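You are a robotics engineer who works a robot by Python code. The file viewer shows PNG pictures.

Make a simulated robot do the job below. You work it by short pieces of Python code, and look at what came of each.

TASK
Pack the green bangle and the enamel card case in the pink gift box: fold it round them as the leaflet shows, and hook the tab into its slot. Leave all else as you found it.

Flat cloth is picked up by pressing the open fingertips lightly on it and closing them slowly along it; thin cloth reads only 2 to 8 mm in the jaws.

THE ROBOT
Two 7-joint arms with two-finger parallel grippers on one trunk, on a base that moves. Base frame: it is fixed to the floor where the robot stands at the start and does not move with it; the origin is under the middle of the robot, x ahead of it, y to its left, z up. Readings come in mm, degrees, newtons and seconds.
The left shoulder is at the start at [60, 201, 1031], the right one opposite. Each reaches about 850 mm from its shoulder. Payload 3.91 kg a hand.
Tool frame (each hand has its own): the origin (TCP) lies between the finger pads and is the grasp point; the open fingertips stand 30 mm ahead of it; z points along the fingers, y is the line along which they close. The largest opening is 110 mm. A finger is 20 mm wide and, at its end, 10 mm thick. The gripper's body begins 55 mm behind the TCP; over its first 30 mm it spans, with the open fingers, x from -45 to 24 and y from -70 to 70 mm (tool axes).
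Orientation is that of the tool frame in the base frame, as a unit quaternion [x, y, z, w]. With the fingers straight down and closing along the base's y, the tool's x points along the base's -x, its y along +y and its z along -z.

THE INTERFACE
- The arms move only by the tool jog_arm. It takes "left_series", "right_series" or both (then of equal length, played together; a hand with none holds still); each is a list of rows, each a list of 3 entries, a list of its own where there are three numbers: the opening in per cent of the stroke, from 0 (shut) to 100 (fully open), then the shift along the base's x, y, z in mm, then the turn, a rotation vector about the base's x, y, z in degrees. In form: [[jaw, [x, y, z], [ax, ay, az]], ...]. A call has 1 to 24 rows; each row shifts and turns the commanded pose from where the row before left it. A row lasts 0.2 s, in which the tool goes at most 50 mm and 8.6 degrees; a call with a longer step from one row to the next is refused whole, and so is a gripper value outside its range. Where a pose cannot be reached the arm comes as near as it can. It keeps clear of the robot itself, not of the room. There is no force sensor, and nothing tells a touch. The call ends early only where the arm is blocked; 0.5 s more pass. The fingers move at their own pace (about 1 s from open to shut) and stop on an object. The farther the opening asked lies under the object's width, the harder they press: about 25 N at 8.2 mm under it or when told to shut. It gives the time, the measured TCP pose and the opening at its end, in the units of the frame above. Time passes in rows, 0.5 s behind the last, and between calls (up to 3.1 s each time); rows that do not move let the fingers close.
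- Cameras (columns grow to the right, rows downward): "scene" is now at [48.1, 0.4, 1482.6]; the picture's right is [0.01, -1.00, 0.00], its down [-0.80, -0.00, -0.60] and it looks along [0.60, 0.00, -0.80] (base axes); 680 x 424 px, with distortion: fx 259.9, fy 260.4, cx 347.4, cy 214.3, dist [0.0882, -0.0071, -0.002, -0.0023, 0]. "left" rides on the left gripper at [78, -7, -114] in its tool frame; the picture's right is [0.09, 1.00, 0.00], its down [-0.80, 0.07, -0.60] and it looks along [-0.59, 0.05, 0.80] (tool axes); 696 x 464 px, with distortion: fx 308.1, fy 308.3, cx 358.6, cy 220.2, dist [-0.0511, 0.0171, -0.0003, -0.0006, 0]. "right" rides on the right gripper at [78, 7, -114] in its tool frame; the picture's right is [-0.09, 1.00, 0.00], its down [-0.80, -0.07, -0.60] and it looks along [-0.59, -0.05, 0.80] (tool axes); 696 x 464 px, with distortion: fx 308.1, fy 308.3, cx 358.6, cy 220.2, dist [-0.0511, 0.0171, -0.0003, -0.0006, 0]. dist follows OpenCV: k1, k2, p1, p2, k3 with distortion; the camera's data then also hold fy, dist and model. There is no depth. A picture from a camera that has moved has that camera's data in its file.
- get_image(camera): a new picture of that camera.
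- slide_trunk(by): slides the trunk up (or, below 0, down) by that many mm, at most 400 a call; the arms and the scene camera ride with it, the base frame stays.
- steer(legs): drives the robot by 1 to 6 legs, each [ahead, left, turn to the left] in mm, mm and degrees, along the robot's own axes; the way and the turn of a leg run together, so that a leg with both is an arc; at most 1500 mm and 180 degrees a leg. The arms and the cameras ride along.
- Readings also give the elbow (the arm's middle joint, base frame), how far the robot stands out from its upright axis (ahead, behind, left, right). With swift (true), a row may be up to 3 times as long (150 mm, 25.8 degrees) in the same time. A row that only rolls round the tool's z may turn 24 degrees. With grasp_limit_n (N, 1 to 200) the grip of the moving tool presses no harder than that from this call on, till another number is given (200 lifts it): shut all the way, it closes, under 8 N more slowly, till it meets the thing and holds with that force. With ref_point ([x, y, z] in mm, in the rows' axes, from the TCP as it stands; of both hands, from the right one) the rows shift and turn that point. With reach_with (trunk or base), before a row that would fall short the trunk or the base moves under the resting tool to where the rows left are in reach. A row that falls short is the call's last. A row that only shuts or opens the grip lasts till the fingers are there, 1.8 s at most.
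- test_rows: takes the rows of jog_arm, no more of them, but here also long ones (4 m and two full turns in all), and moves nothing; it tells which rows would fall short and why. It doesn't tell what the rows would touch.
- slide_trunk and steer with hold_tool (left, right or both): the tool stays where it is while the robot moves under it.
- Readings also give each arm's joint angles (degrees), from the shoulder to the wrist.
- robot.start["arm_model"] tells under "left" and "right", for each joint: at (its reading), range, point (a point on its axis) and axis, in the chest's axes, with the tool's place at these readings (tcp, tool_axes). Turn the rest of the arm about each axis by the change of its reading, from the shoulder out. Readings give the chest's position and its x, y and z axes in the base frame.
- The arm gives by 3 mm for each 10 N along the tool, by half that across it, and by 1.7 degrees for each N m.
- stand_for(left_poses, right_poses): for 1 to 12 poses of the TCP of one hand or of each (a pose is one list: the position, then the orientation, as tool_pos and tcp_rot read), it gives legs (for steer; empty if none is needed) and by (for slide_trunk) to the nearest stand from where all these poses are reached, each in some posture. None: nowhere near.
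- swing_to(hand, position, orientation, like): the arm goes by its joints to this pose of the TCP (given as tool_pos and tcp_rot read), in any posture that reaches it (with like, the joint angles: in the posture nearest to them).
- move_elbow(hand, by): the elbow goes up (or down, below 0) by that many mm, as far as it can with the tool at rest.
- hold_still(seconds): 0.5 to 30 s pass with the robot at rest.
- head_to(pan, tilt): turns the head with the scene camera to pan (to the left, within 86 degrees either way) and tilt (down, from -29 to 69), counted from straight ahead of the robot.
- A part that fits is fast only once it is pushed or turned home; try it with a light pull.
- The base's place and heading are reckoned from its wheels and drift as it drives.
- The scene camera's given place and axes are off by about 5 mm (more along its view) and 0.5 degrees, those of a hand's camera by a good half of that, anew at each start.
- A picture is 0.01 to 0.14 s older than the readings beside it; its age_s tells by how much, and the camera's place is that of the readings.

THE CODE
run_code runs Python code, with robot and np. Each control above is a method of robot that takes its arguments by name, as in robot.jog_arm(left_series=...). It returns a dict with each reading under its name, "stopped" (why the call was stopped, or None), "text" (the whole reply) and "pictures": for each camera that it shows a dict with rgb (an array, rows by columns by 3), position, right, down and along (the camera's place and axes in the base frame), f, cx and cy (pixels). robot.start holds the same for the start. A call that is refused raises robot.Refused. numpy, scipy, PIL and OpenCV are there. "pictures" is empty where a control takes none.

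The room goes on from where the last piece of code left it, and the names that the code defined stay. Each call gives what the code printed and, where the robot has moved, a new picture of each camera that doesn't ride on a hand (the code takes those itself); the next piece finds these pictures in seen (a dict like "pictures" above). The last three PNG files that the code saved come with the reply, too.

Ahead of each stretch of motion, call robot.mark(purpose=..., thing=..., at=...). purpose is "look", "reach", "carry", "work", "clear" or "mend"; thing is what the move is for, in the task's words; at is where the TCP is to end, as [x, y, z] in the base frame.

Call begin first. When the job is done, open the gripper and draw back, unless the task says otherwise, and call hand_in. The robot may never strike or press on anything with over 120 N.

Request:
begin()

```text
The code runs in /workdir/runs/start0.
time: 0.0
left_tool_pos: [339.9, 465.9, 916.6]
left_tcp_rot: [0.001, 1.0, 0.0, -0.001]
left_grip_width: 110.1
left_joint angles: [32.6, 13.8, -6.2, 105.2, -18.6, 49.9, -27.9]
left_elbow: [126.2, 355.3, 1324.3]
right_tool_pos: [344.3, -460.8, 919.3]
right_tcp_rot: [0.0, 1.0, 0.0, -0.001]
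right_grip_width: 109.8
right_joint angles: [39.2, 13.8, 2.9, 105.1, -21.7, 50.9, -24.2]
right_elbow: [124.1, -362.0, 1321.3]
trunk travel left (down, up): [-475.0, 115.0]
robot x, y, heading: [1.0, 0.5, 0.0]
stands out: [399.0, 287.0, 536.0, 531.0]
chest position: [1.9, 0.0, 1030.2]
chest axes: [[1.0, 0.0, -0.0012], [0.0, 1.0, 0.0], [0.0012, 0.0, 1.0]]
head pan, tilt: [0.3, 53.0]
at 0 s; pictures: scene
```

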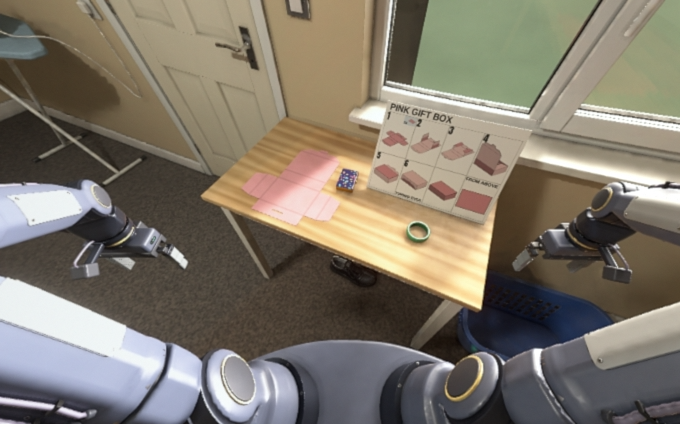

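```python
from PIL import Image
import cv2, json
print(robot.start.keys())
for k,v in robot.start.items():
    if k not in('pictures','text'): print(k, v)
p=robot.start['pictures']['scene']
print({k:v for k,v in p.items() if k!='rgb'})
im=Image.fromarray(p['rgb'])
im.crop((350,85,550,235)).resize((1400,1050),Image.LANCZOS).save('a.png')
im.crop((220,130,440,260)).resize((1320,780),Image.LANCZOS).save('b.png')
```

```text
dict_keys(['stopped', 'text', 'time', 'left_tool_pos', 'left_tcp_rot', 'left_grip_width', 'left_joint angles', 'left_elbow', 'right_tool_pos', 'right_tcp_rot', 'right_grip_width', 'right_joint angles', 'right_elbow', 'trunk travel left (down, up)', 'robot x, y, heading', 'stands out', 'chest position', 'chest axes', 'head pan, tilt', 'pictures', 'arm_model'])
stopped None
time 0.0
left_tool_pos [339.9, 465.9, 916.6]
left_tcp_rot [0.001, 1.0, 0.0, -0.001]
left_grip_width 110.1
left_joint angles [32.6, 13.8, -6.2, 105.2, -18.6, 49.9, -27.9]
left_elbow [126.2, 355.3, 1324.3]
right_tool_pos [344.3, -460.8, 919.3]
right_tcp_rot [0.0, 1.0, 0.0, -0.001]
right_grip_width 109.8
right_joint angles [39.2, 13.8, 2.9, 105.1, -21.7, 50.9, -24.2]
right_elbow [124.1, -362.0, 1321.3]
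trunk travel left (down, up) [-475.0, 115.0]
robot x, y, heading [1.0, 0.5, 0.0]
stands out [399.0, 287.0, 536.0, 531.0]
chest position [1.9, 0.0, 1030.2]
chest axes [[1.0, 0.0, -0.0012], [0.0, 1.0, 0.0], [0.0012, 0.0, 1.0]]
head pan, tilt [0.3, 53.0]
arm_model {'left': {'at': [32.63, 13.77, -6.19, 105.15, -18.56, 49.9, -27.86], 'range': [[-129.0, 129.0], [-84.0, 118.0], [-147.0, 147.0], [2.0, 152.0], [-164.0, 164.0], [-115.0, 115.0], [-172.0, 172.0]], 'point': [[58.9, 146.2, -150.9], [58.7, 201.4, 0.3], [78.9, 247.4, 88.4], [126.1, 354.7, 293.9], [193.7, 390.4, 229.7], [337.4, 466.3, 93.2], [337.5, 466.3, 23.2]], 'axis': [[-0.0012, 0.3429, 0.9394], [-0.5388, 0.7911, -0.2895], [-0.1994, -0.4536, -0.8686], [-0.624, 0.7422, -0.2444], [-0.6772, -0.3575, 0.6431], [-0.4675, 0.884, -0.0007], [-0.0015, 0.0, 1.0]], 'slides': [False, False, False, False, False, False, False], 'tcp': [337.7, 466.3, -111.8], 'tool_axes': [[-1.0, -0.0001, -0.0015], [-0.0001, 1.0, 0.0], [0.0015, 0.0, -1.0]]}, 'right': {'at': [39.18, 13.85, 2.88, 105.08, -21.73, 50.9, -24.16], 'range': [[-129.0, 129.0], [-84.0, 118.0], [-147.0, 147.0], [2.0, 152.0], [-164.0, 164.0], [-115.0, 115.0], [-172.0, 172.0]], 'point': [[58.9, -146.2, -150.9], [58.7, -201.4, 0.3], [77.4, -249.6, 87.5], [121.1, -361.9, 291.1], [191.9, -393.6, 228.3], [342.3, -461.0, 94.7], [342.4, -461.0, 24.7]], 'axis': [[0.0012, 0.3429, -0.9394], [0.6314, 0.7282, 0.2666], [0.1845, -0.475, 0.8605], [0.5927, 0.7521, 0.2881], [0.709, -0.3176, -0.6296], [0.4092, 0.9125, 0.0005], [0.0015, -0.0001, -1.0]], 'slides': [False, False, False, False, False, False, False], 'tcp': [342.6, -461.0, -110.3], 'tool_axes': [[-1.0, -0.0001, -0.0015], [-0.0001, 1.0, -0.0001], [0.0015, -0.0001, -1.0]]}}
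{'position': array([4.8100e+01, 4.0000e-01, 1.4826e+03]), 'right': array([ 0.006, -1.   ,  0.   ]), 'down': array([-0.7994, -0.0048, -0.6007]), 'along': array([ 0.6007,  0.0036, -0.7994]), 'f': 259.9, 'cx': 347.4, 'cy': 214.3, 'fy': 260.4, 'dist': array([ 0.0882, -0.0071, -0.002 , -0.0023,  0.    ]), 'model': 'radial', 'age_s': 0.054}
at 0 s; pictures: a.png, b.png
```

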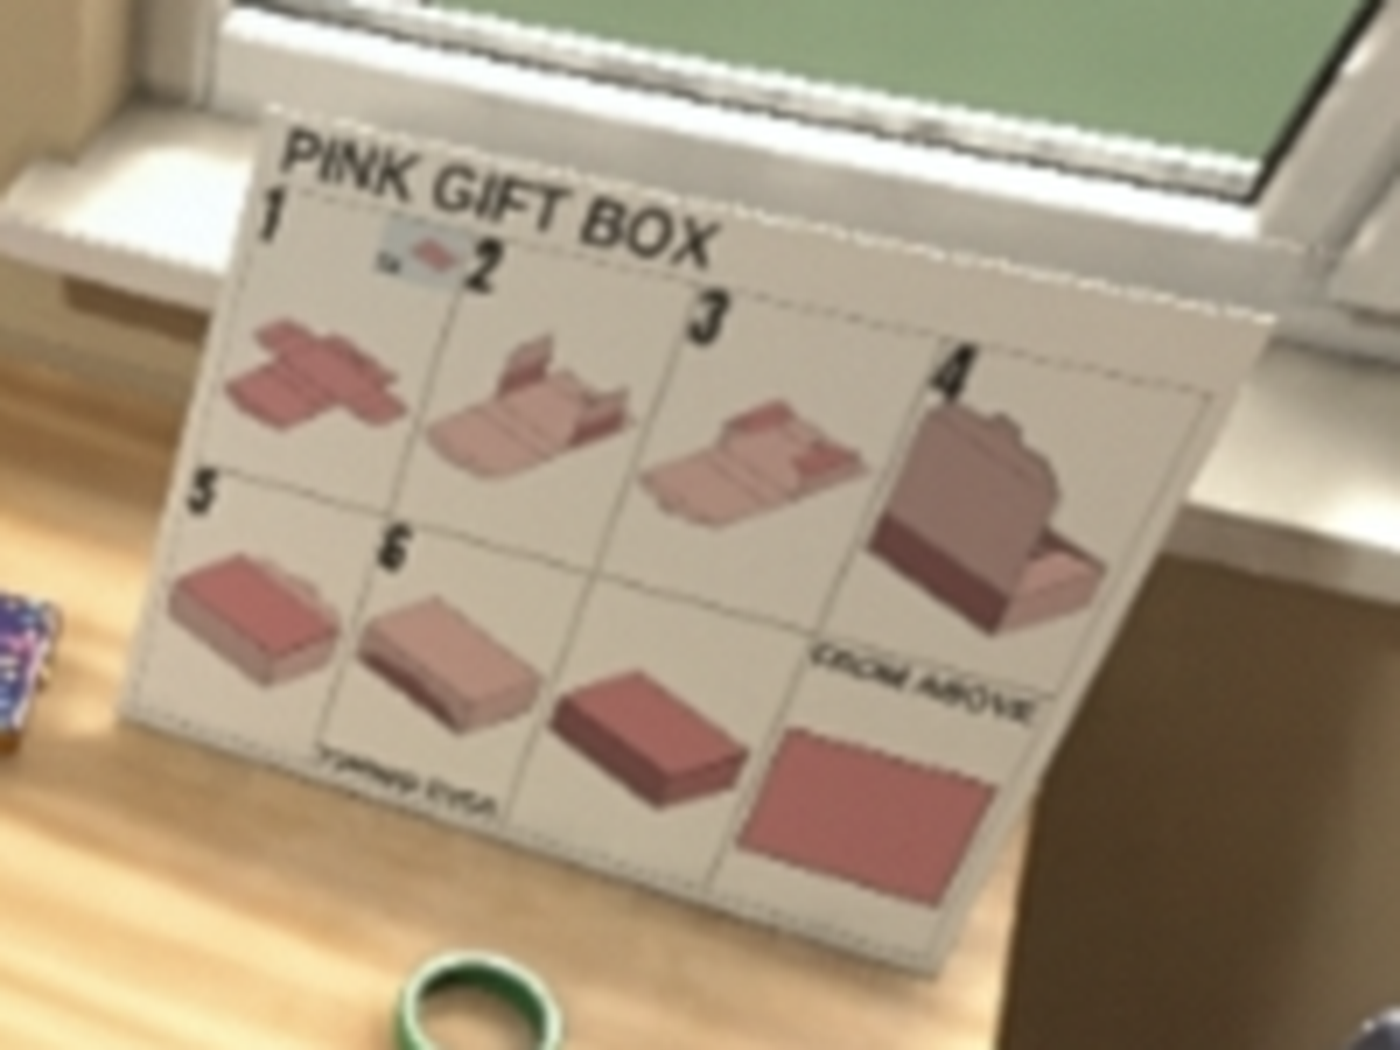

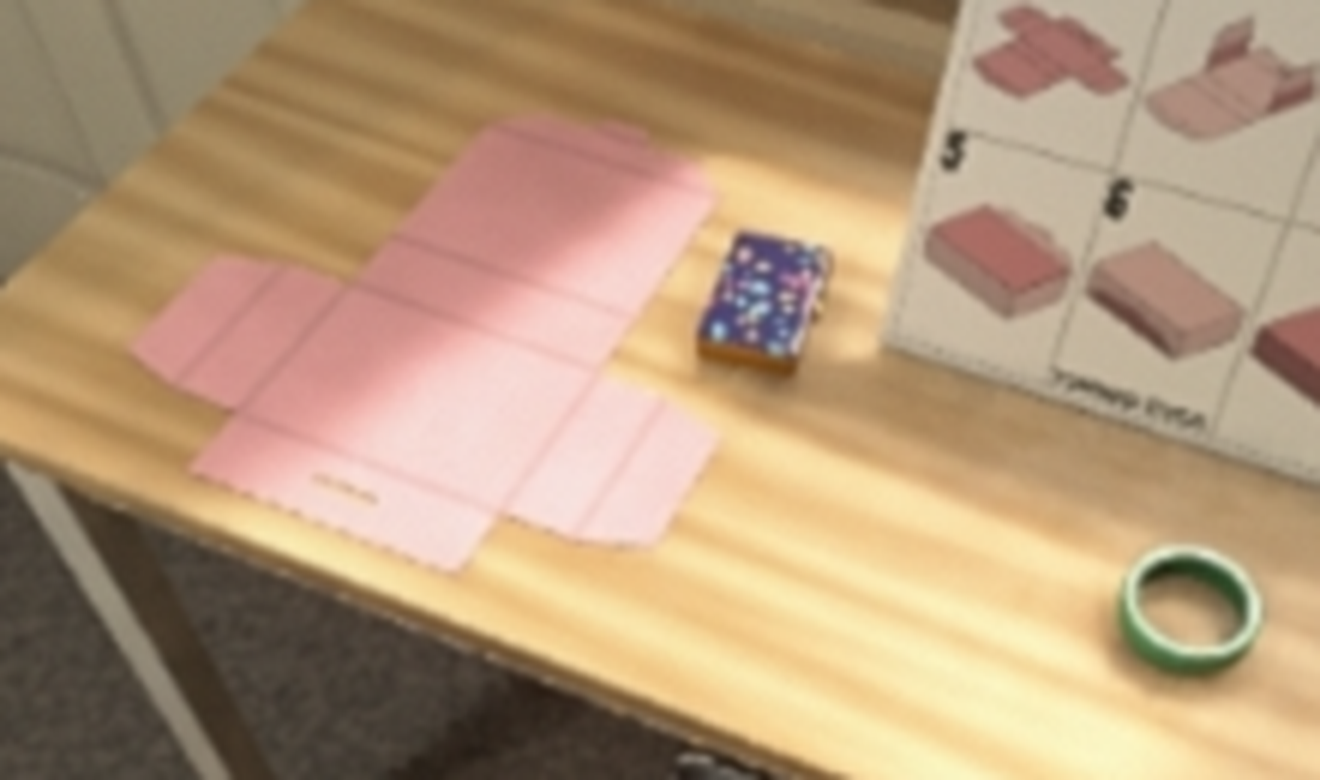

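```python
L=robot.get_image(camera='left'); R=robot.get_image(camera='right')
print(L.keys()); print(L['text'])
pl=L['pictures']['left']; pr=R['pictures']['right']
Image.fromarray(pl['rgb']).resize((1392,928),Image.LANCZOS).save('a.png')
Image.fromarray(pr['rgb']).resize((1392,928),Image.LANCZOS).save('b.png')
ims=[robot.get_image(camera='scene')['pictures']['scene'] for i in range(12)]
avg=np.mean([i['rgb'].astype(float) for i in ims],0)
Image.fromarray(avg.astype(np.uint8)).resize((1700,1060),Image.LANCZOS).save('c.png')
print({k:v for k,v in pl.items() if k!='rgb'})
```

```text
dict_keys(['stopped', 'text', 'taken', 'pictures'])
taken
{'position': array([ 260.8,  459.6, 1031.7]), 'right': array([-8.740e-02,  9.962e-01, -4.000e-04]), 'down': array([0.8012, 0.0705, 0.5941]), 'along': array([ 0.5919,  0.0516, -0.8044]), 'f': 308.1, 'cx': 358.6, 'cy': 220.2, 'fy': 308.3, 'dist': array([-0.0511,  0.0171, -0.0003, -0.0006,  0.    ]), 'model': 'radial', 'age_s': 0.028}
at 0 s; pictures: a.png, b.png, c.png
```

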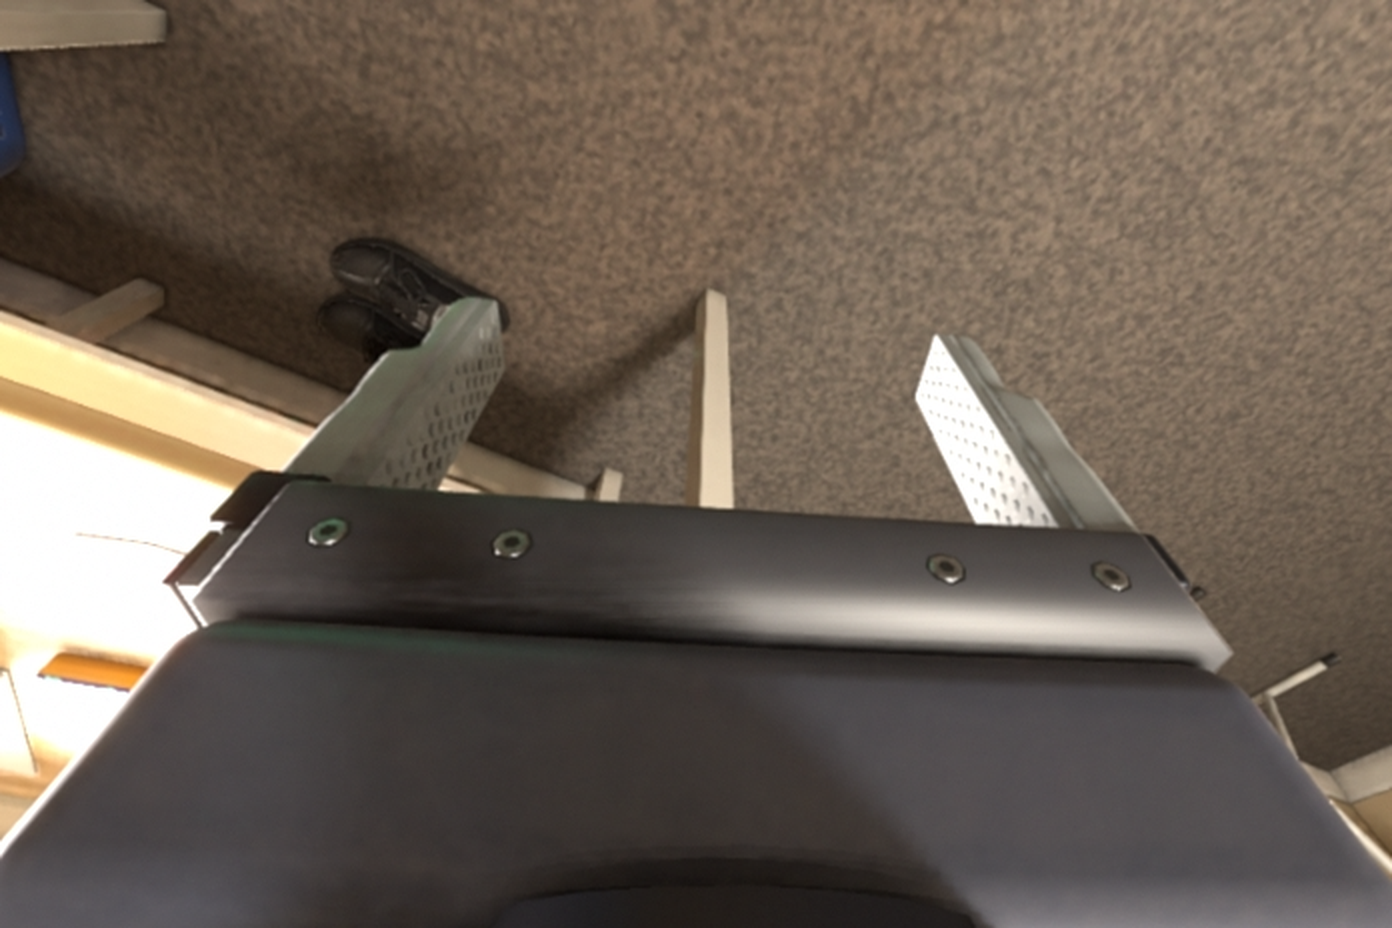

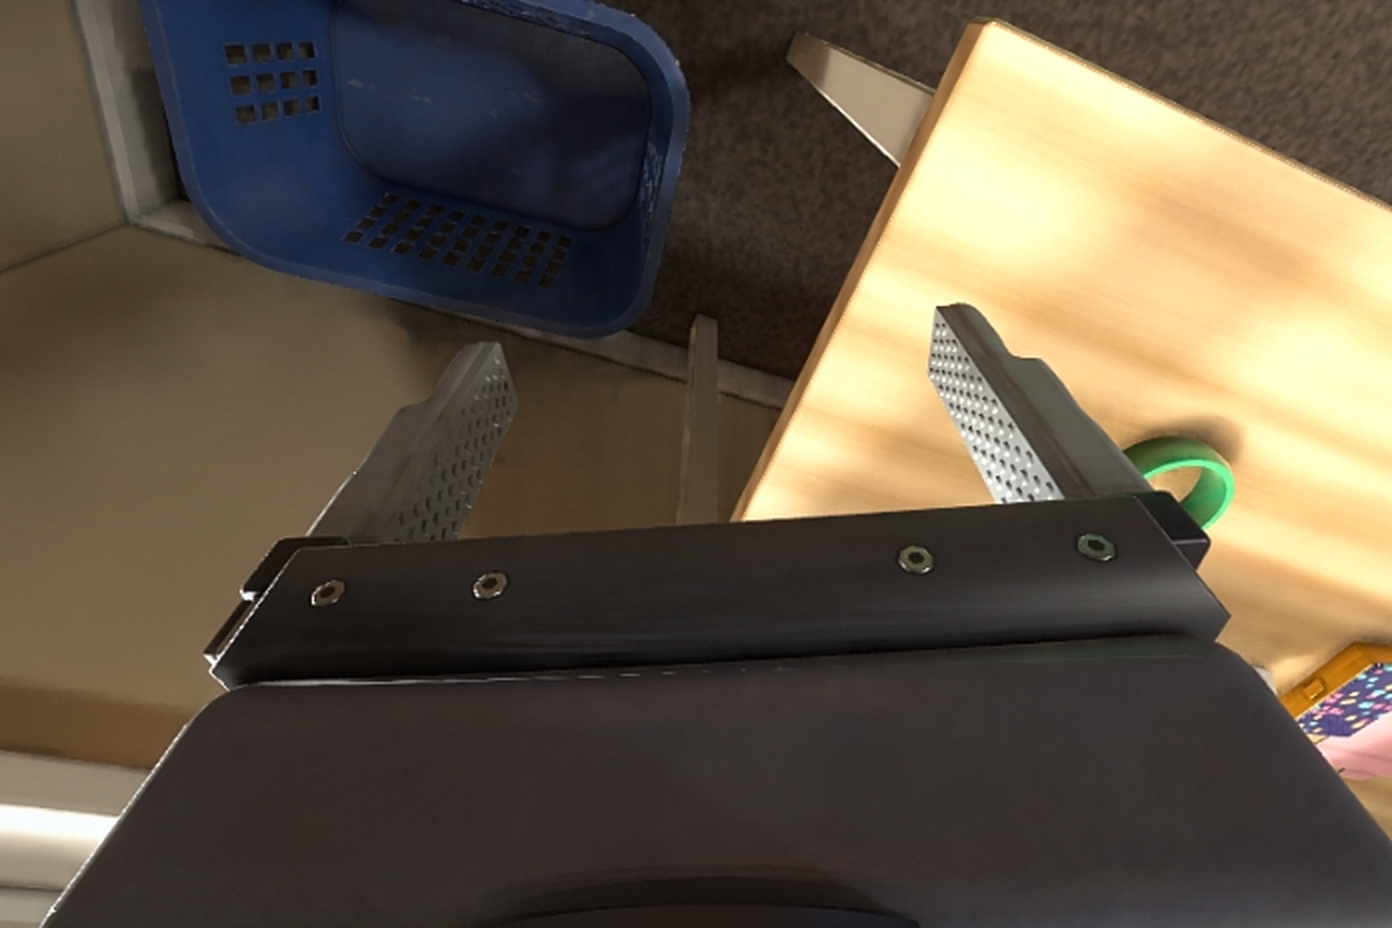

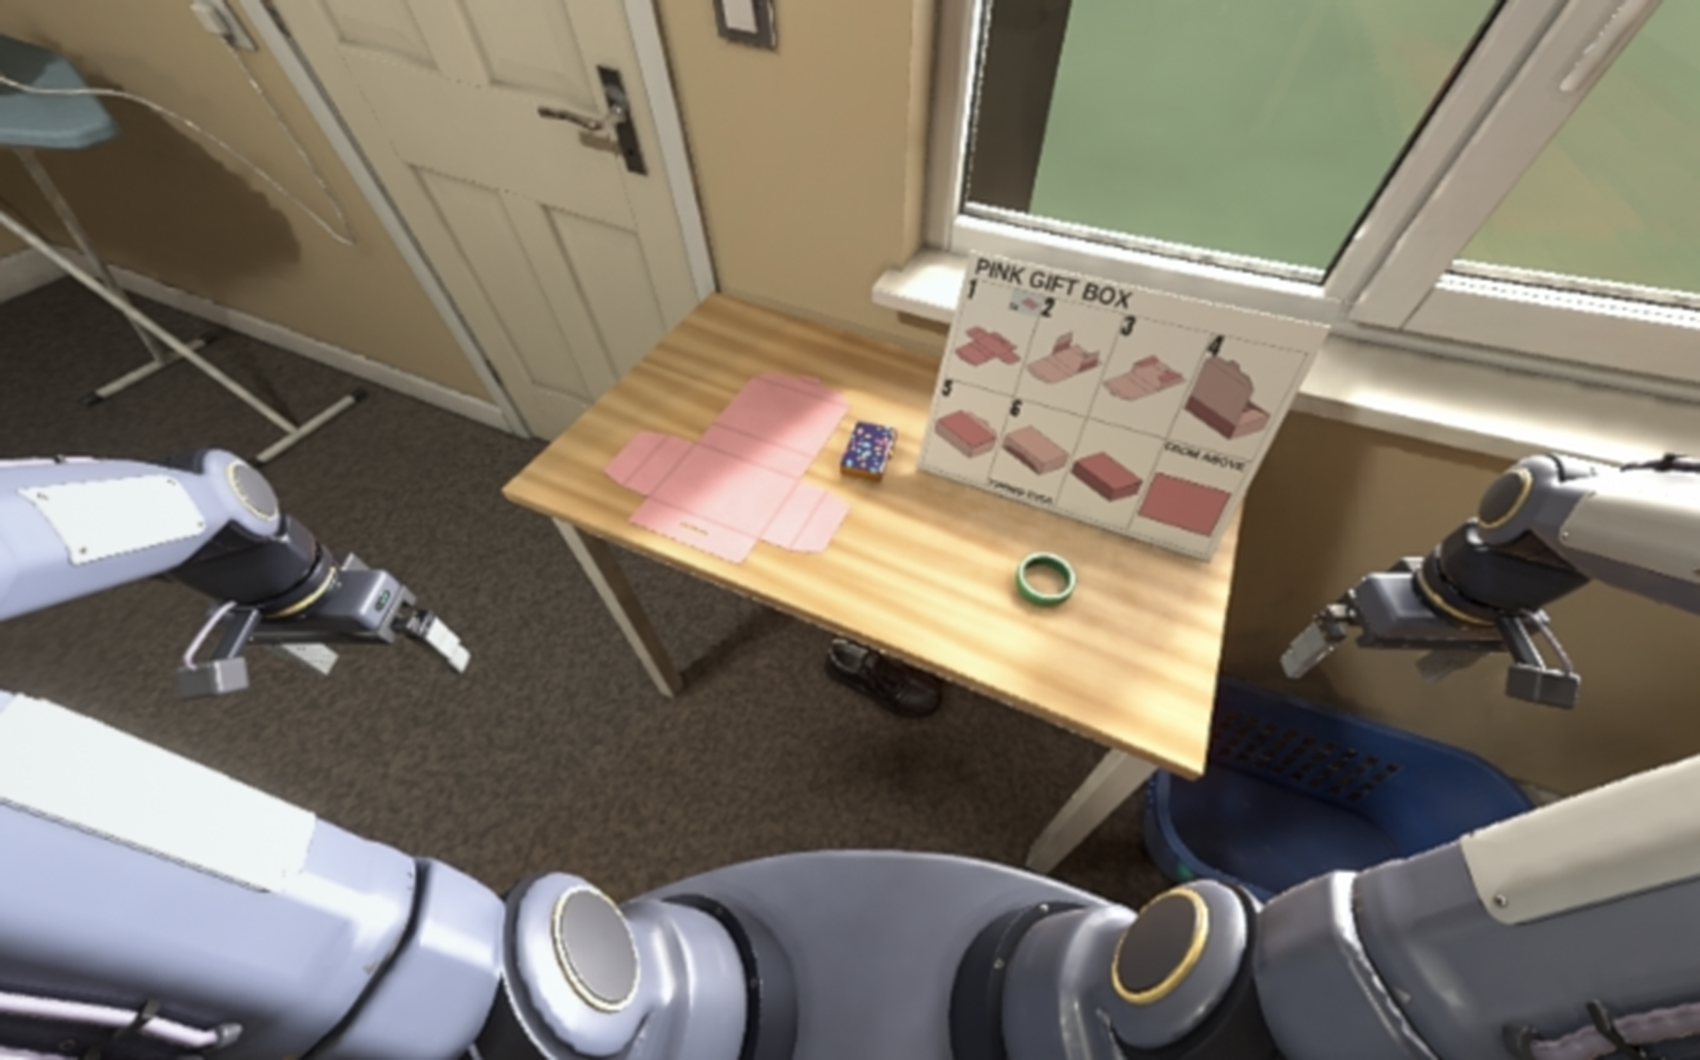

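```python
from scipy.spatial.transform import Rotation as Rot
def K(p): return np.array([[p['f'],0,p['cx']],[0,p['fy'],p['cy']],[0,0,1.]])
def Rc(p): return np.array([p['right'],p['down'],p['along']],float)
def ray(p,uv):
    n=cv2.undistortPointsIter(np.array([[uv]],float),K(p),np.array(p['dist'],float),None,None,(3,100,1e-9))[0,0]
    d=Rc(p).T@np.array([n[0],n[1],1.]); return np.array(p['position'],float),d/np.linalg.norm(d)
def onz(p,uv,z):
    o,d=ray(p,uv); return o+d*(z-o[2])/d[2]
def proj(p,X):
    X=np.atleast_2d(np.array(X,float)); c=(X-p['position'])@Rc(p).T
    return cv2.projectPoints(c,np.zeros(3),np.zeros(3),K(p),np.array(p['dist'],float))[0][:,0]
def tri(*obs):
    A=np.zeros((3,3));b=np.zeros(3);rs=[ray(p,uv) for p,uv in obs]
    for o,d in rs:
        M=np.eye(3)-np.outer(d,d);A+=M;b+=M@o
    X=np.linalg.solve(A,b)
    return X,[float(np.linalg.norm(np.cross(X-o,d))) for o,d in rs]
def grab(cam,n=6):
    ims=[robot.get_image(camera=cam)['pictures'][cam] for i in range(n)]
    p=dict(ims[-1]); p['rgb']=np.mean([i['rgb'].astype(float) for i in ims],0).round().astype(np.uint8); return p
def crop(p,box,s,name,grid=None):
    im=Image.fromarray(p['rgb']).crop(box); im=im.resize((int(im.width*s),int(im.height*s)),Image.BICUBIC); im.save(name); return im
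def U(x,y,s,box=(0,0)): return ((x+.5)/s-.5+box[0],(y+.5)/s-.5+box[1])
np.set_printoptions(precision=1,suppress=True)
S0=grab('scene',10)
print(tri((S0,U(1203,770,2.5)),(pr,U(995,21,2))))
print(tri((S0,U(1046,576,2.5)),(pr,U(1172,502,2))))
def topview(p,z,x0,x1,y0,y1,s=2,ang=0):
    xs=np.arange(x1,x0,-1/s); ys=np.arange(y1,y0,-1/s)
    Y,X=np.meshgrid(ys,xs)
    P=np.stack([X.ravel(),Y.ravel(),np.full(X.size,z)],1)
    uv=proj(p,P).reshape(X.shape+(2,)).astype(np.float32)
    return cv2.remap(p['rgb'],uv[...,0],uv[...,1],cv2.INTER_CUBIC)
```

```text
(array([ 280.5, -354.1,  764.1]), [1.6058468977308056, 1.6058468977308593])
(array([ 512.1, -223.5,  784.5]), [1.121695110909922, 1.1216951109101954])
at 0 s; pictures: none, as the robot has not moved
```

```python
ZT=764
tv=topview(S0,ZT,250,1050,-450,550,1.5)
im=Image.fromarray(tv)
from PIL import ImageDraw
def gridimg(tv,x0,x1,y0,y1,s,step=50):
    im=Image.fromarray(tv);d=ImageDraw.Draw(im,'RGBA')
    for x in range(int(np.ceil(x0/step)*step),int(x1)+1,step):
        d.line([(0,(x1-x)*s),(im.width,(x1-x)*s)],fill=(0,0,255,60)); d.text((2,(x1-x)*s),str(x),fill=(0,0,255,255))
    for y in range(int(np.ceil(y0/step)*step),int(y1)+1,step):
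        d.line([((y1-y)*s,0),((y1-y)*s,im.height)],fill=(0,0,255,60)); d.text(((y1-y)*s+2,2),str(y),fill=(0,0,255,255))
    return im
gridimg(tv,250,1050,-450,550,1.5).save('a.png')
crop(S0,(355,90,545,230),8,'b.png')
```

```text
at 0 s; pictures: a.png, b.png
```

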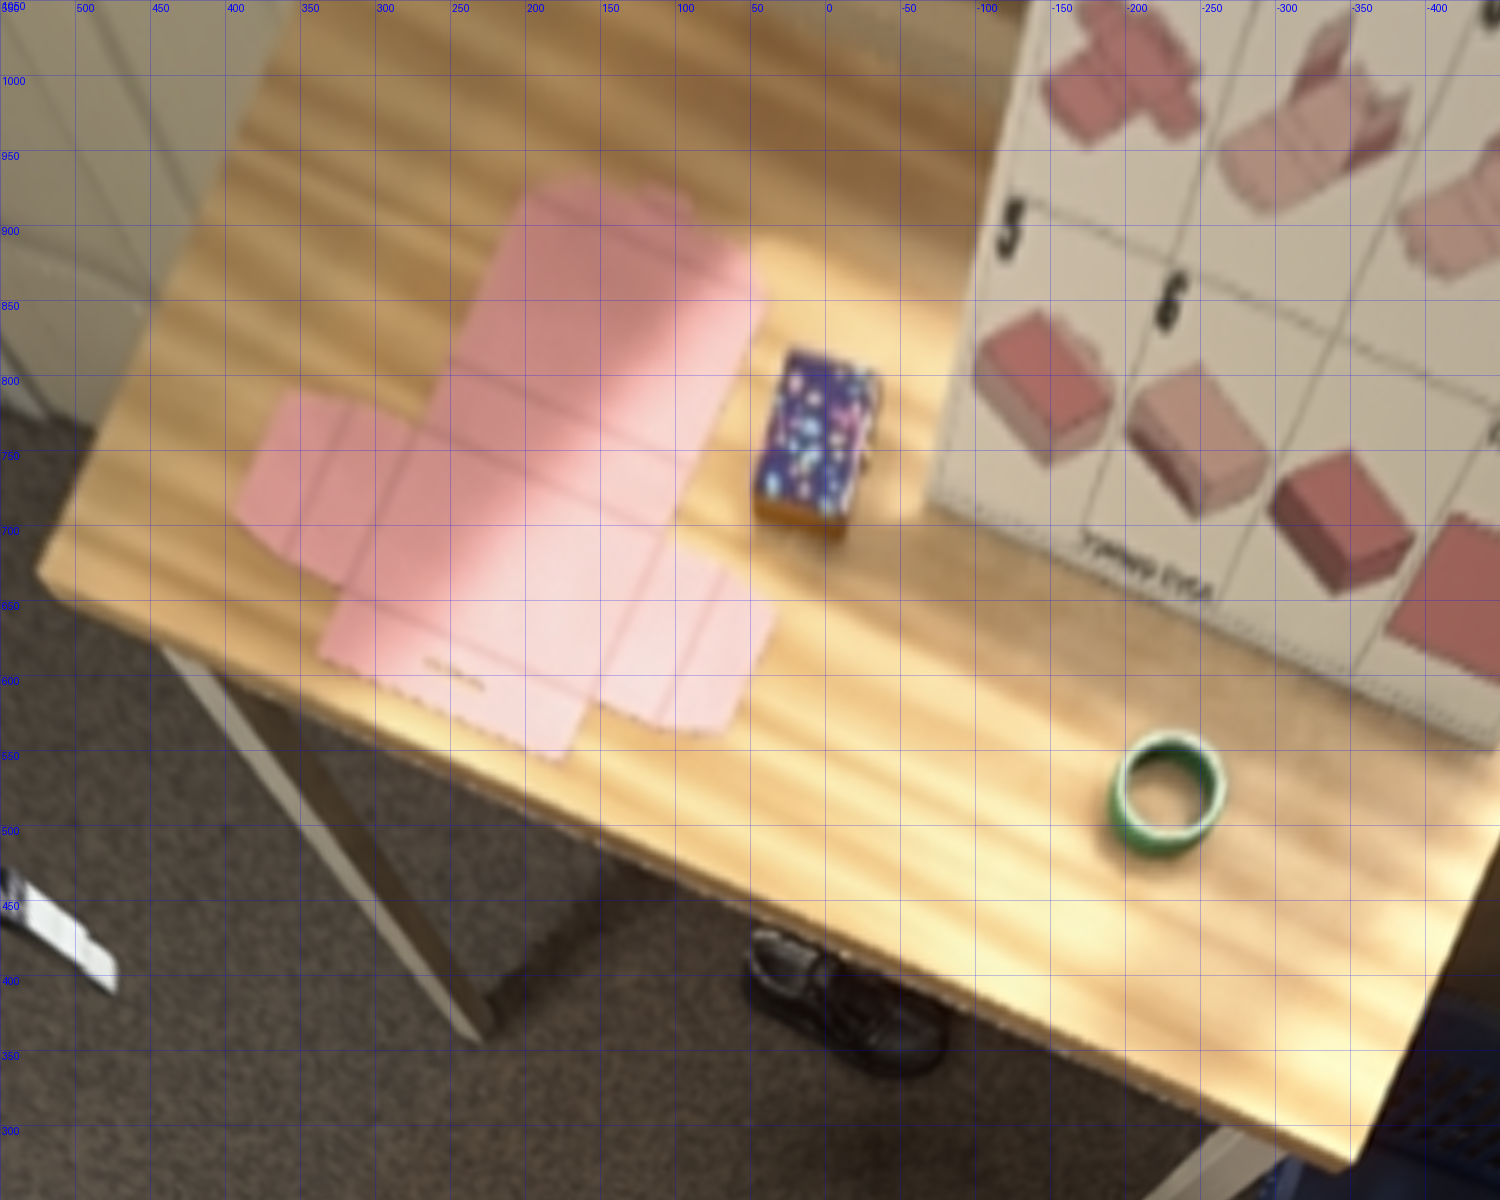

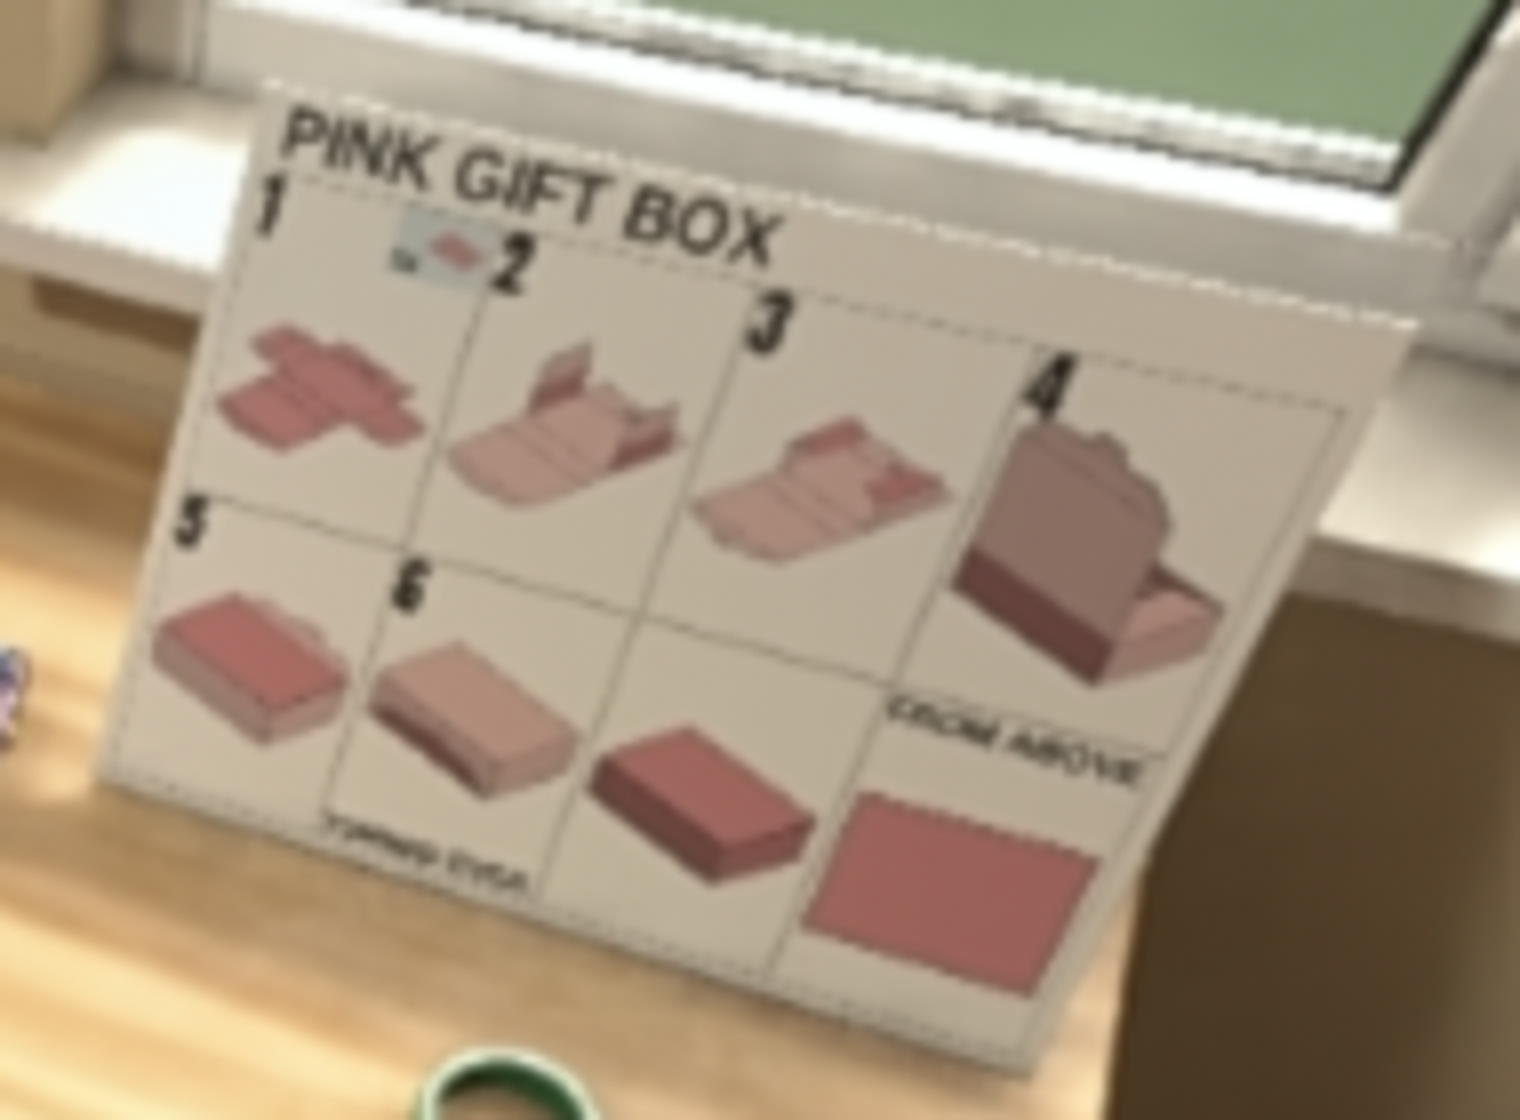

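```python
robot.mark(purpose="reach",thing="pink gift box",at=[346,-168,919])
r=robot.steer(legs=[[133,433,-24]])
print(r['text'])
```

```text
time: 3.0
left_tool_pos: [712.3, 681.8, 917.8]
left_tcp_rot: [0.205, 0.979, 0.0, -0.001]
left_grip_width: 110.1
left_joint angles: [32.6, 13.8, -6.2, 105.2, -18.6, 49.9, -27.8]
left_elbow: [472.0, 663.0, 1325.2]
right_tool_pos: [345.7, -169.7, 919.8]
right_tcp_rot: [0.205, 0.979, 0.0, -0.001]
right_grip_width: 109.8
right_joint angles: [39.1, 13.9, 2.9, 105.1, -21.8, 51.0, -24.1]
right_elbow: [183.9, 12.2, 1320.9]
trunk travel left (down, up): [-475.0, 115.0]
robot x, y, heading: [215.3, 389.7, -23.4]
stands out: [400.0, 287.0, 536.0, 531.0]
chest position: [216.5, 391.6, 1031.6]
chest axes: [[0.9161, -0.401, -0.0013], [0.401, 0.9161, -0.0001], [0.0012, -0.0004, 1.0]]
head pan, tilt: [0.3, 53.0]
at 3 s; pictures: scene
```

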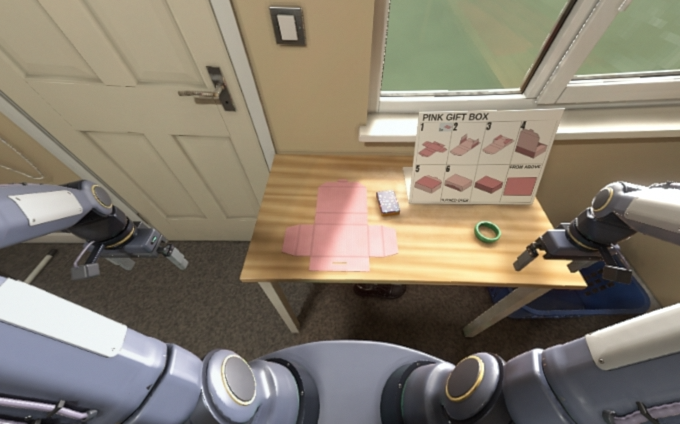

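```python
S1=grab('scene',12)
print({k:v for k,v in S1.items() if k!='rgb'})
crop(S1,(270,165,420,290),9,'a.png')
crop(S1,(395,100,575,215),8,'b.png')
R1=grab('right',4); crop(R1,(0,0,696,464),2,'c.png')
```

```text
{'position': array([ 258.5,  372.6, 1482.6]), 'right': array([-0.4, -0.9,  0. ]), 'down': array([-0.7,  0.3, -0.6]), 'along': array([ 0.6, -0.2, -0.8]), 'f': 259.9, 'cx': 347.4, 'cy': 214.3, 'fy': 260.4, 'dist': array([ 0.1, -0. , -0. , -0. ,  0. ]), 'model': 'radial', 'age_s': 0.047}
at 3 s; pictures: a.png, b.png, c.png
```

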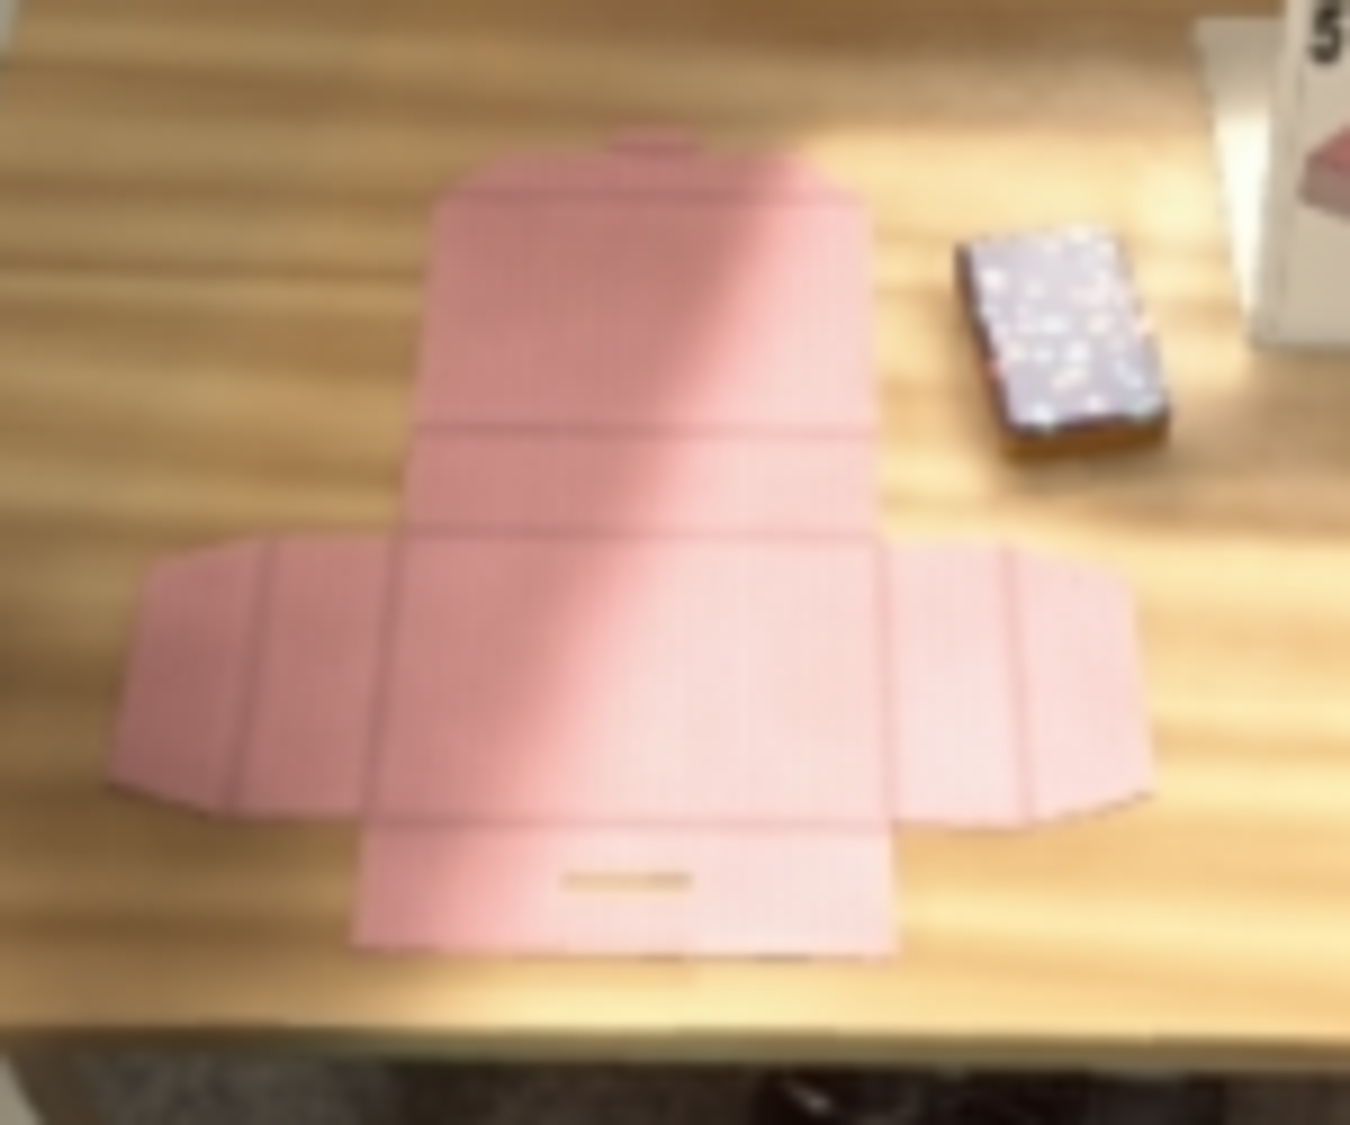

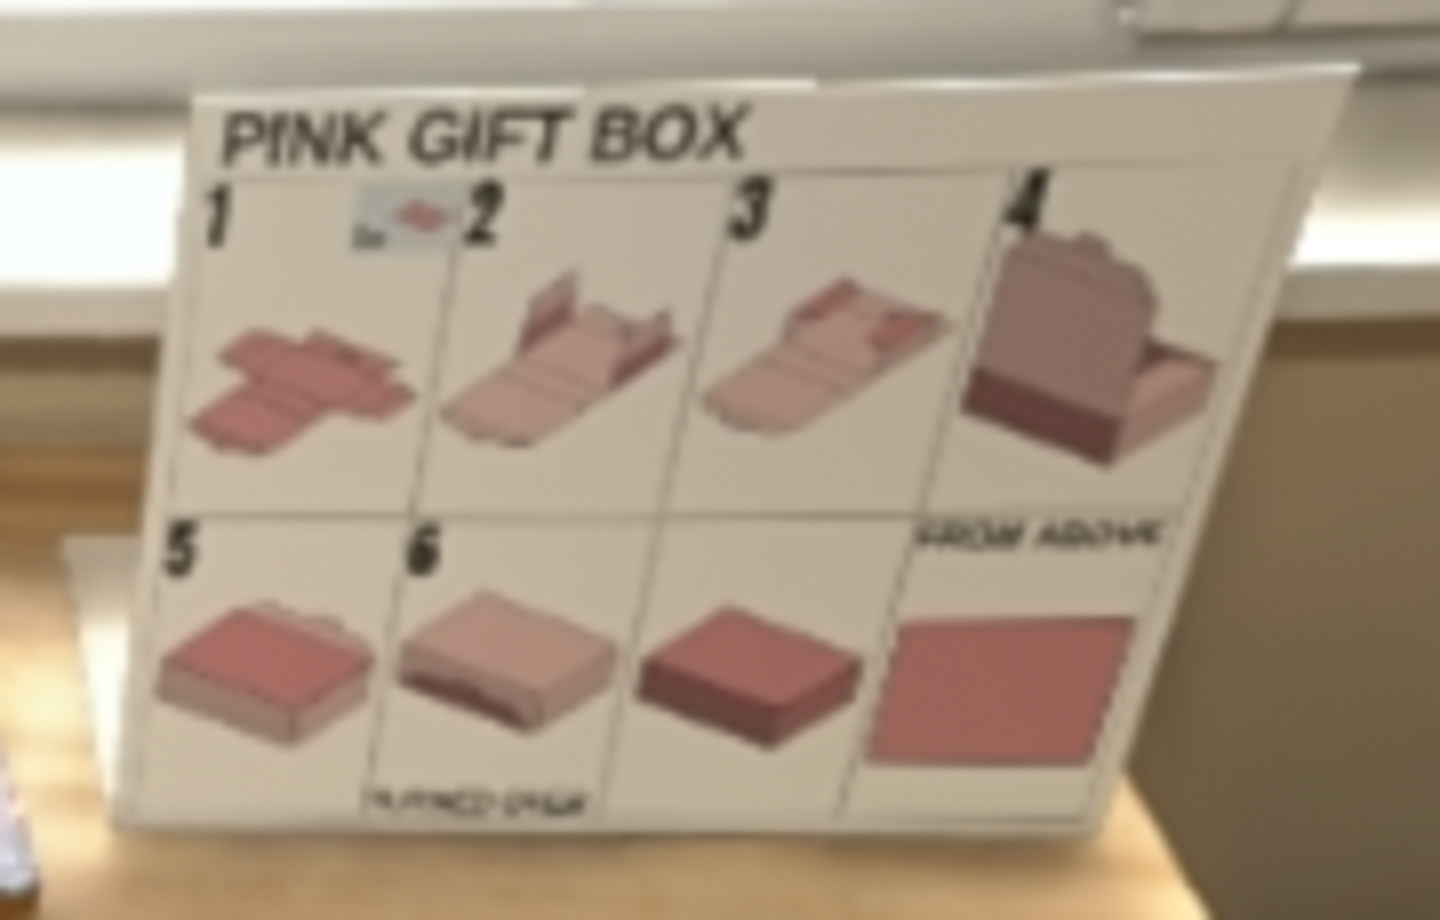

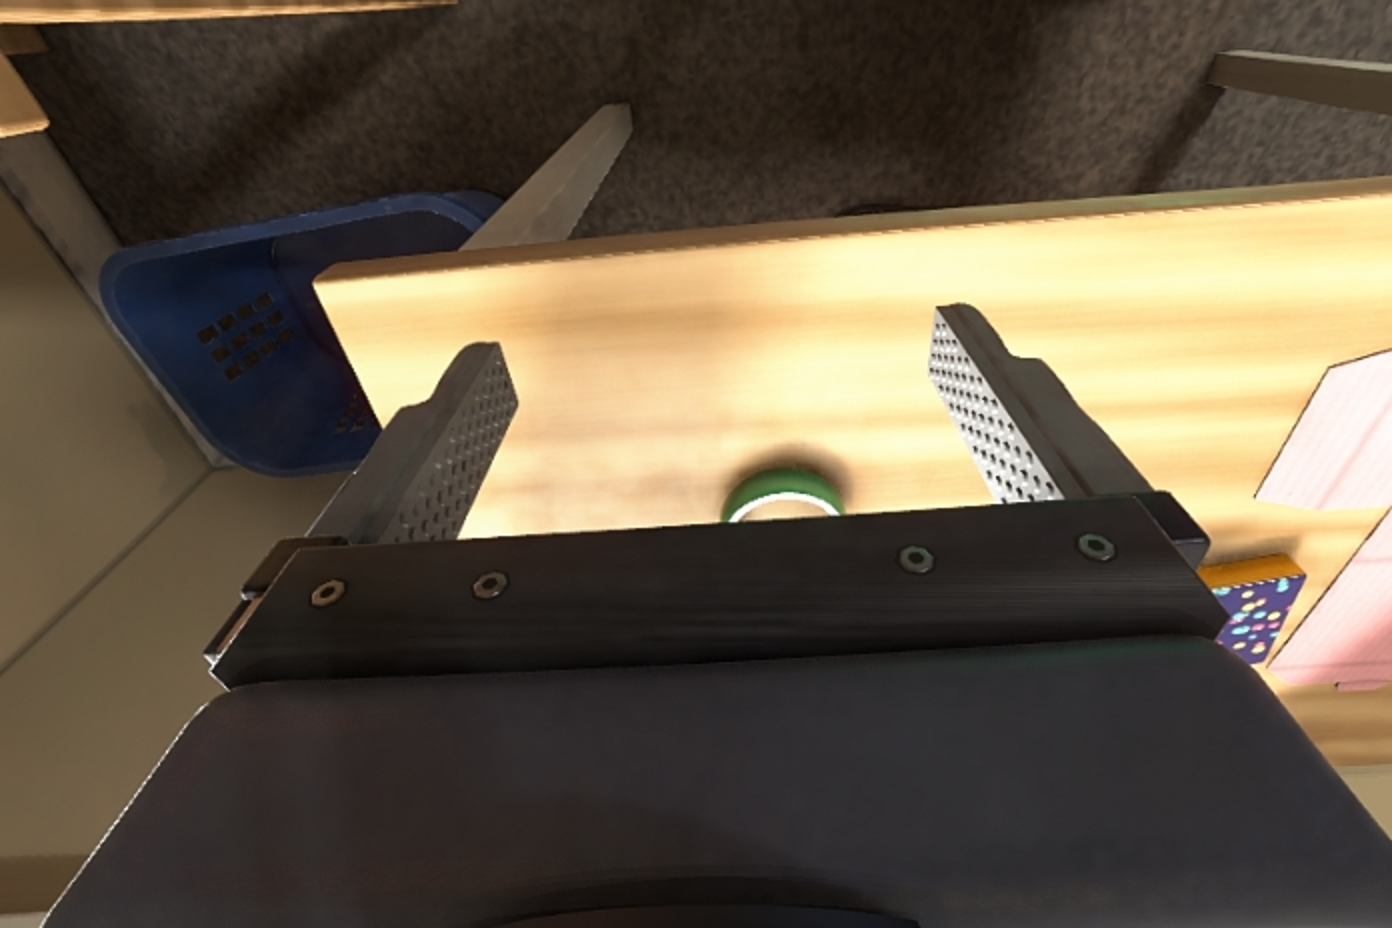

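```python
R1=grab('right',10)
crop(R1,(590,160,696,360),6,'a.png')
b=(270,165)
pts={'bNL':(371,820),'bNR':(892,829),'bFL':(397,533),'bFR':(884,540),'fwL':(353,945),'fwR':(899,960),'lidL':(417,430),'lidR':(877,437),'lipL':(436,197),'lipR':(868,200),
'rfN':(1158,793),'rfF':(1131,580),'lfN':(106,780),'lfF':(152,567),'rwN':(1031,827),'rwF':(1009,541),'lwN':(231,814),'lwF':(270,537),'slotL':(563,879),'slotR':(692,881),'tabL':(615,128),'tabR':(697,130),'tabcr':(655,150),'lipEL':(497,155),'lipER':(805,155),'edgeL':(20,1025),'edgeR':(1340,1045)}
W={k:onz(S1,U(*v,9,b),765) for k,v in pts.items()}
C=np.mean([W[k] for k in('bNL','bNR','bFL','bFR')],0)
v=(W['bNL']+W['bFL']-W['bNR']-W['bFR']); print(C,np.degrees(np.arctan2(-v[0],v[1])))
v=(W['lipL']+W['lipR']-W['fwL']-W['fwR']); print(np.degrees(np.arctan2(v[1],v[0])))
ang=np.arctan2(v[1],v[0]); RT=Rot.from_euler('z',ang).as_matrix()
for k in W: print(k,RT.T@(W[k]-C))
print(tri((S1,U(1158,793,9,b)),(R1,U(1328,367,2))),tri((S1,U(1131,580,9,b)),(R1,U(1255,496,2))))
```

```text
[670.  220.4 765. ] -24.39561703284667
-24.0413203250834
bNL [-59.   88.8   0. ]
bNR [-60.4 -89.2   0. ]
bFL [60.1 91.   0. ]
bFR [ 59.3 -90.6   0. ]
fwL [-104.7   90.     0. ]
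fwR [-108.1  -89.7    0. ]
lidL [108.4  87.7   0. ]
lidR [107.3 -89.5  -0. ]
lipL [229.9  90.    0. ]
lipR [230.8 -89.7   0. ]
rfN [ -45.1 -181.2    0. ]
rfF [  42.6 -180.6    0. ]
lfN [-44.3 181.    0. ]
lfF [ 43.8 179.1   0. ]
rwN [ -58.9 -136.6    0. ]
rwF [  59.4 -137.1    0. ]
lwN [-57.1 136.6   0. ]
lwF [ 57.7 137.8   0. ]
slotL [-80.4  22.2   0. ]
slotR [-80.7 -21.2   0. ]
tabL [270.9  17.    0. ]
tabR [270.3 -18.    0. ]
tabcr [258.3  -0.3  -0. ]
lipEL [254.3  66.2   0. ]
lipER [256.2 -63.8   0. ]
edgeL [-132.6  193.1    0. ]
edgeR [-134.4 -229.2    0. ]
(array([557.9,  71.3, 763.9]), [2.5426270936674142, 2.542627093667247]) (array([638.1,  35.9, 764.4]), [2.5700432528592385, 2.5700432528591524])
at 3 s; pictures: a.png
```

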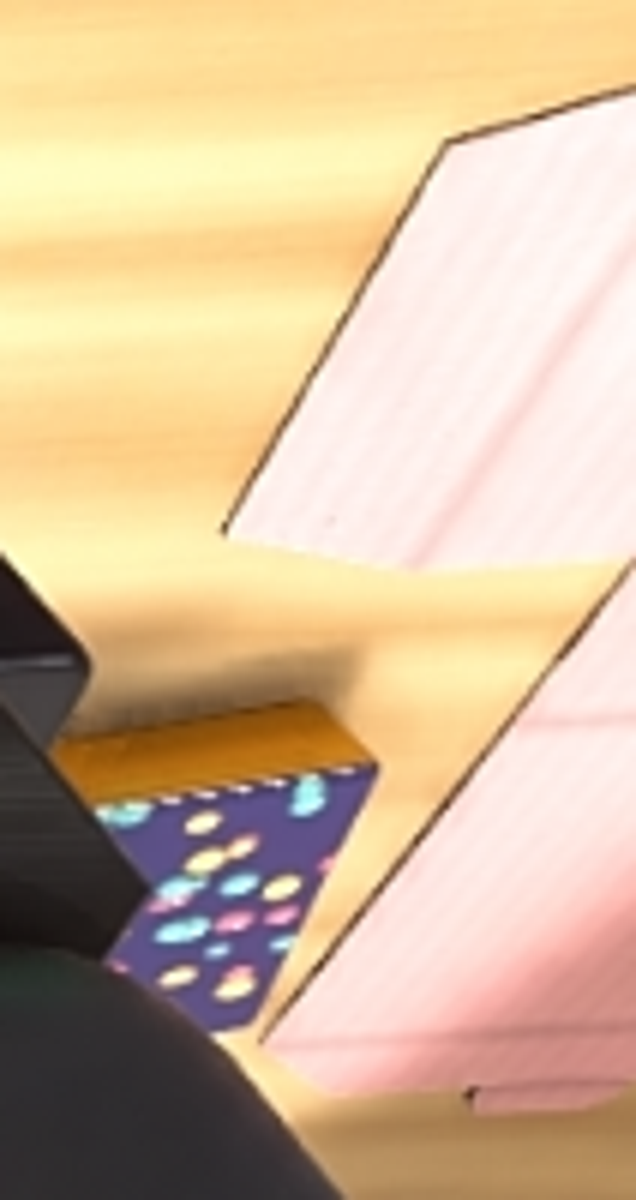

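```python
ANG=np.radians(-24.1); RT=Rot.from_euler('z',ANG).as_matrix(); OT=np.array([670,220.4,764.])
def toT(X): return (np.array(X,float)-OT)@RT
def frT(X): return np.array(X,float)@RT.T+OT
def camT(p):
    q=dict(p); q['position']=toT(p['position'])
    for k in('right','down','along'): q[k]=np.array(p[k],float)@RT
    return q
s1=camT(S1); r1=camT(R1); s0=camT(S0)
b=(270,165); b2=(590,160)
print('tab',tri((s1,U(697,130,9,b)),(r1,U(475,1110,6,b2))),tri((s1,U(697,130,9,b)),(r1,U(466,1100,6,b2))))
print('lip corner',tri((s1,U(868,200,9,b)),(r1,U(262,1042,6,b2))))
print('case NL top',tri((s1,U(1010,432,9,b)),(r1,U(380,765,6,b2))), 'bottom',onz(r1,U(310,700,6,b2),0))
for uv in [(966,245),(1112,230),(1170,412),(1010,432)]: print('case',onz(s1,U(*uv,9,b),20))
b3=(395,100)
print('leaf BL',onz(s1,U(112,828,8,b3),0),'BR',onz(s1,U(1098,835,8,b3),0),'foot',onz(s1,U(62,540,8,b3),0))
print('leaf TL',tri((s1,U(193,95,8,b3)),(s0,U(268,82,8,(355,90)))))
crop(S1,(465,210,510,255),20,'a.png')
crop(R1,(340,210,445,275),10,'b.png')
print('robot',toT([215.3,389.7,764]), 'L',toT(r['left_tool_pos']),'R',toT(r['right_tool_pos']))
```

```text
tab (array([269.9, -17.9,   2.2]), [0.6323854799687616, 0.6323854799688914]) (array([271.3, -17.6,  -0.5]), [0.33719567218076435, 0.3371956721806583])
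lip corner (array([232.9, -89.9,   0.5]), [1.1989444556904416, 1.198944455690466])
case NL top (array([  99.7, -138.7,   18.7]), [2.1986149857155195, 2.198614985715666]) bottom [ 103.2 -138.3    0. ]
case [ 189.4 -126.2   20. ]
case [ 198.1 -185.    20. ]
case [ 106.2 -198.5   20. ]
case [  96.  -137.7   20. ]
leaf BL [ 154.9 -238.6    0. ] BR [ 154.4 -654.8    0. ] foot [ 339.3 -236.6    0. ]
leaf TL (array([ 312.7, -239.8,  254.6]), [1.4356103582701838, 1.4356103582701876])
robot [-484.2  -31.1    0. ] L [-149.8  438.5  153.8] R [-136.7 -488.5  155.8]
at 3 s; pictures: a.png, b.png
```

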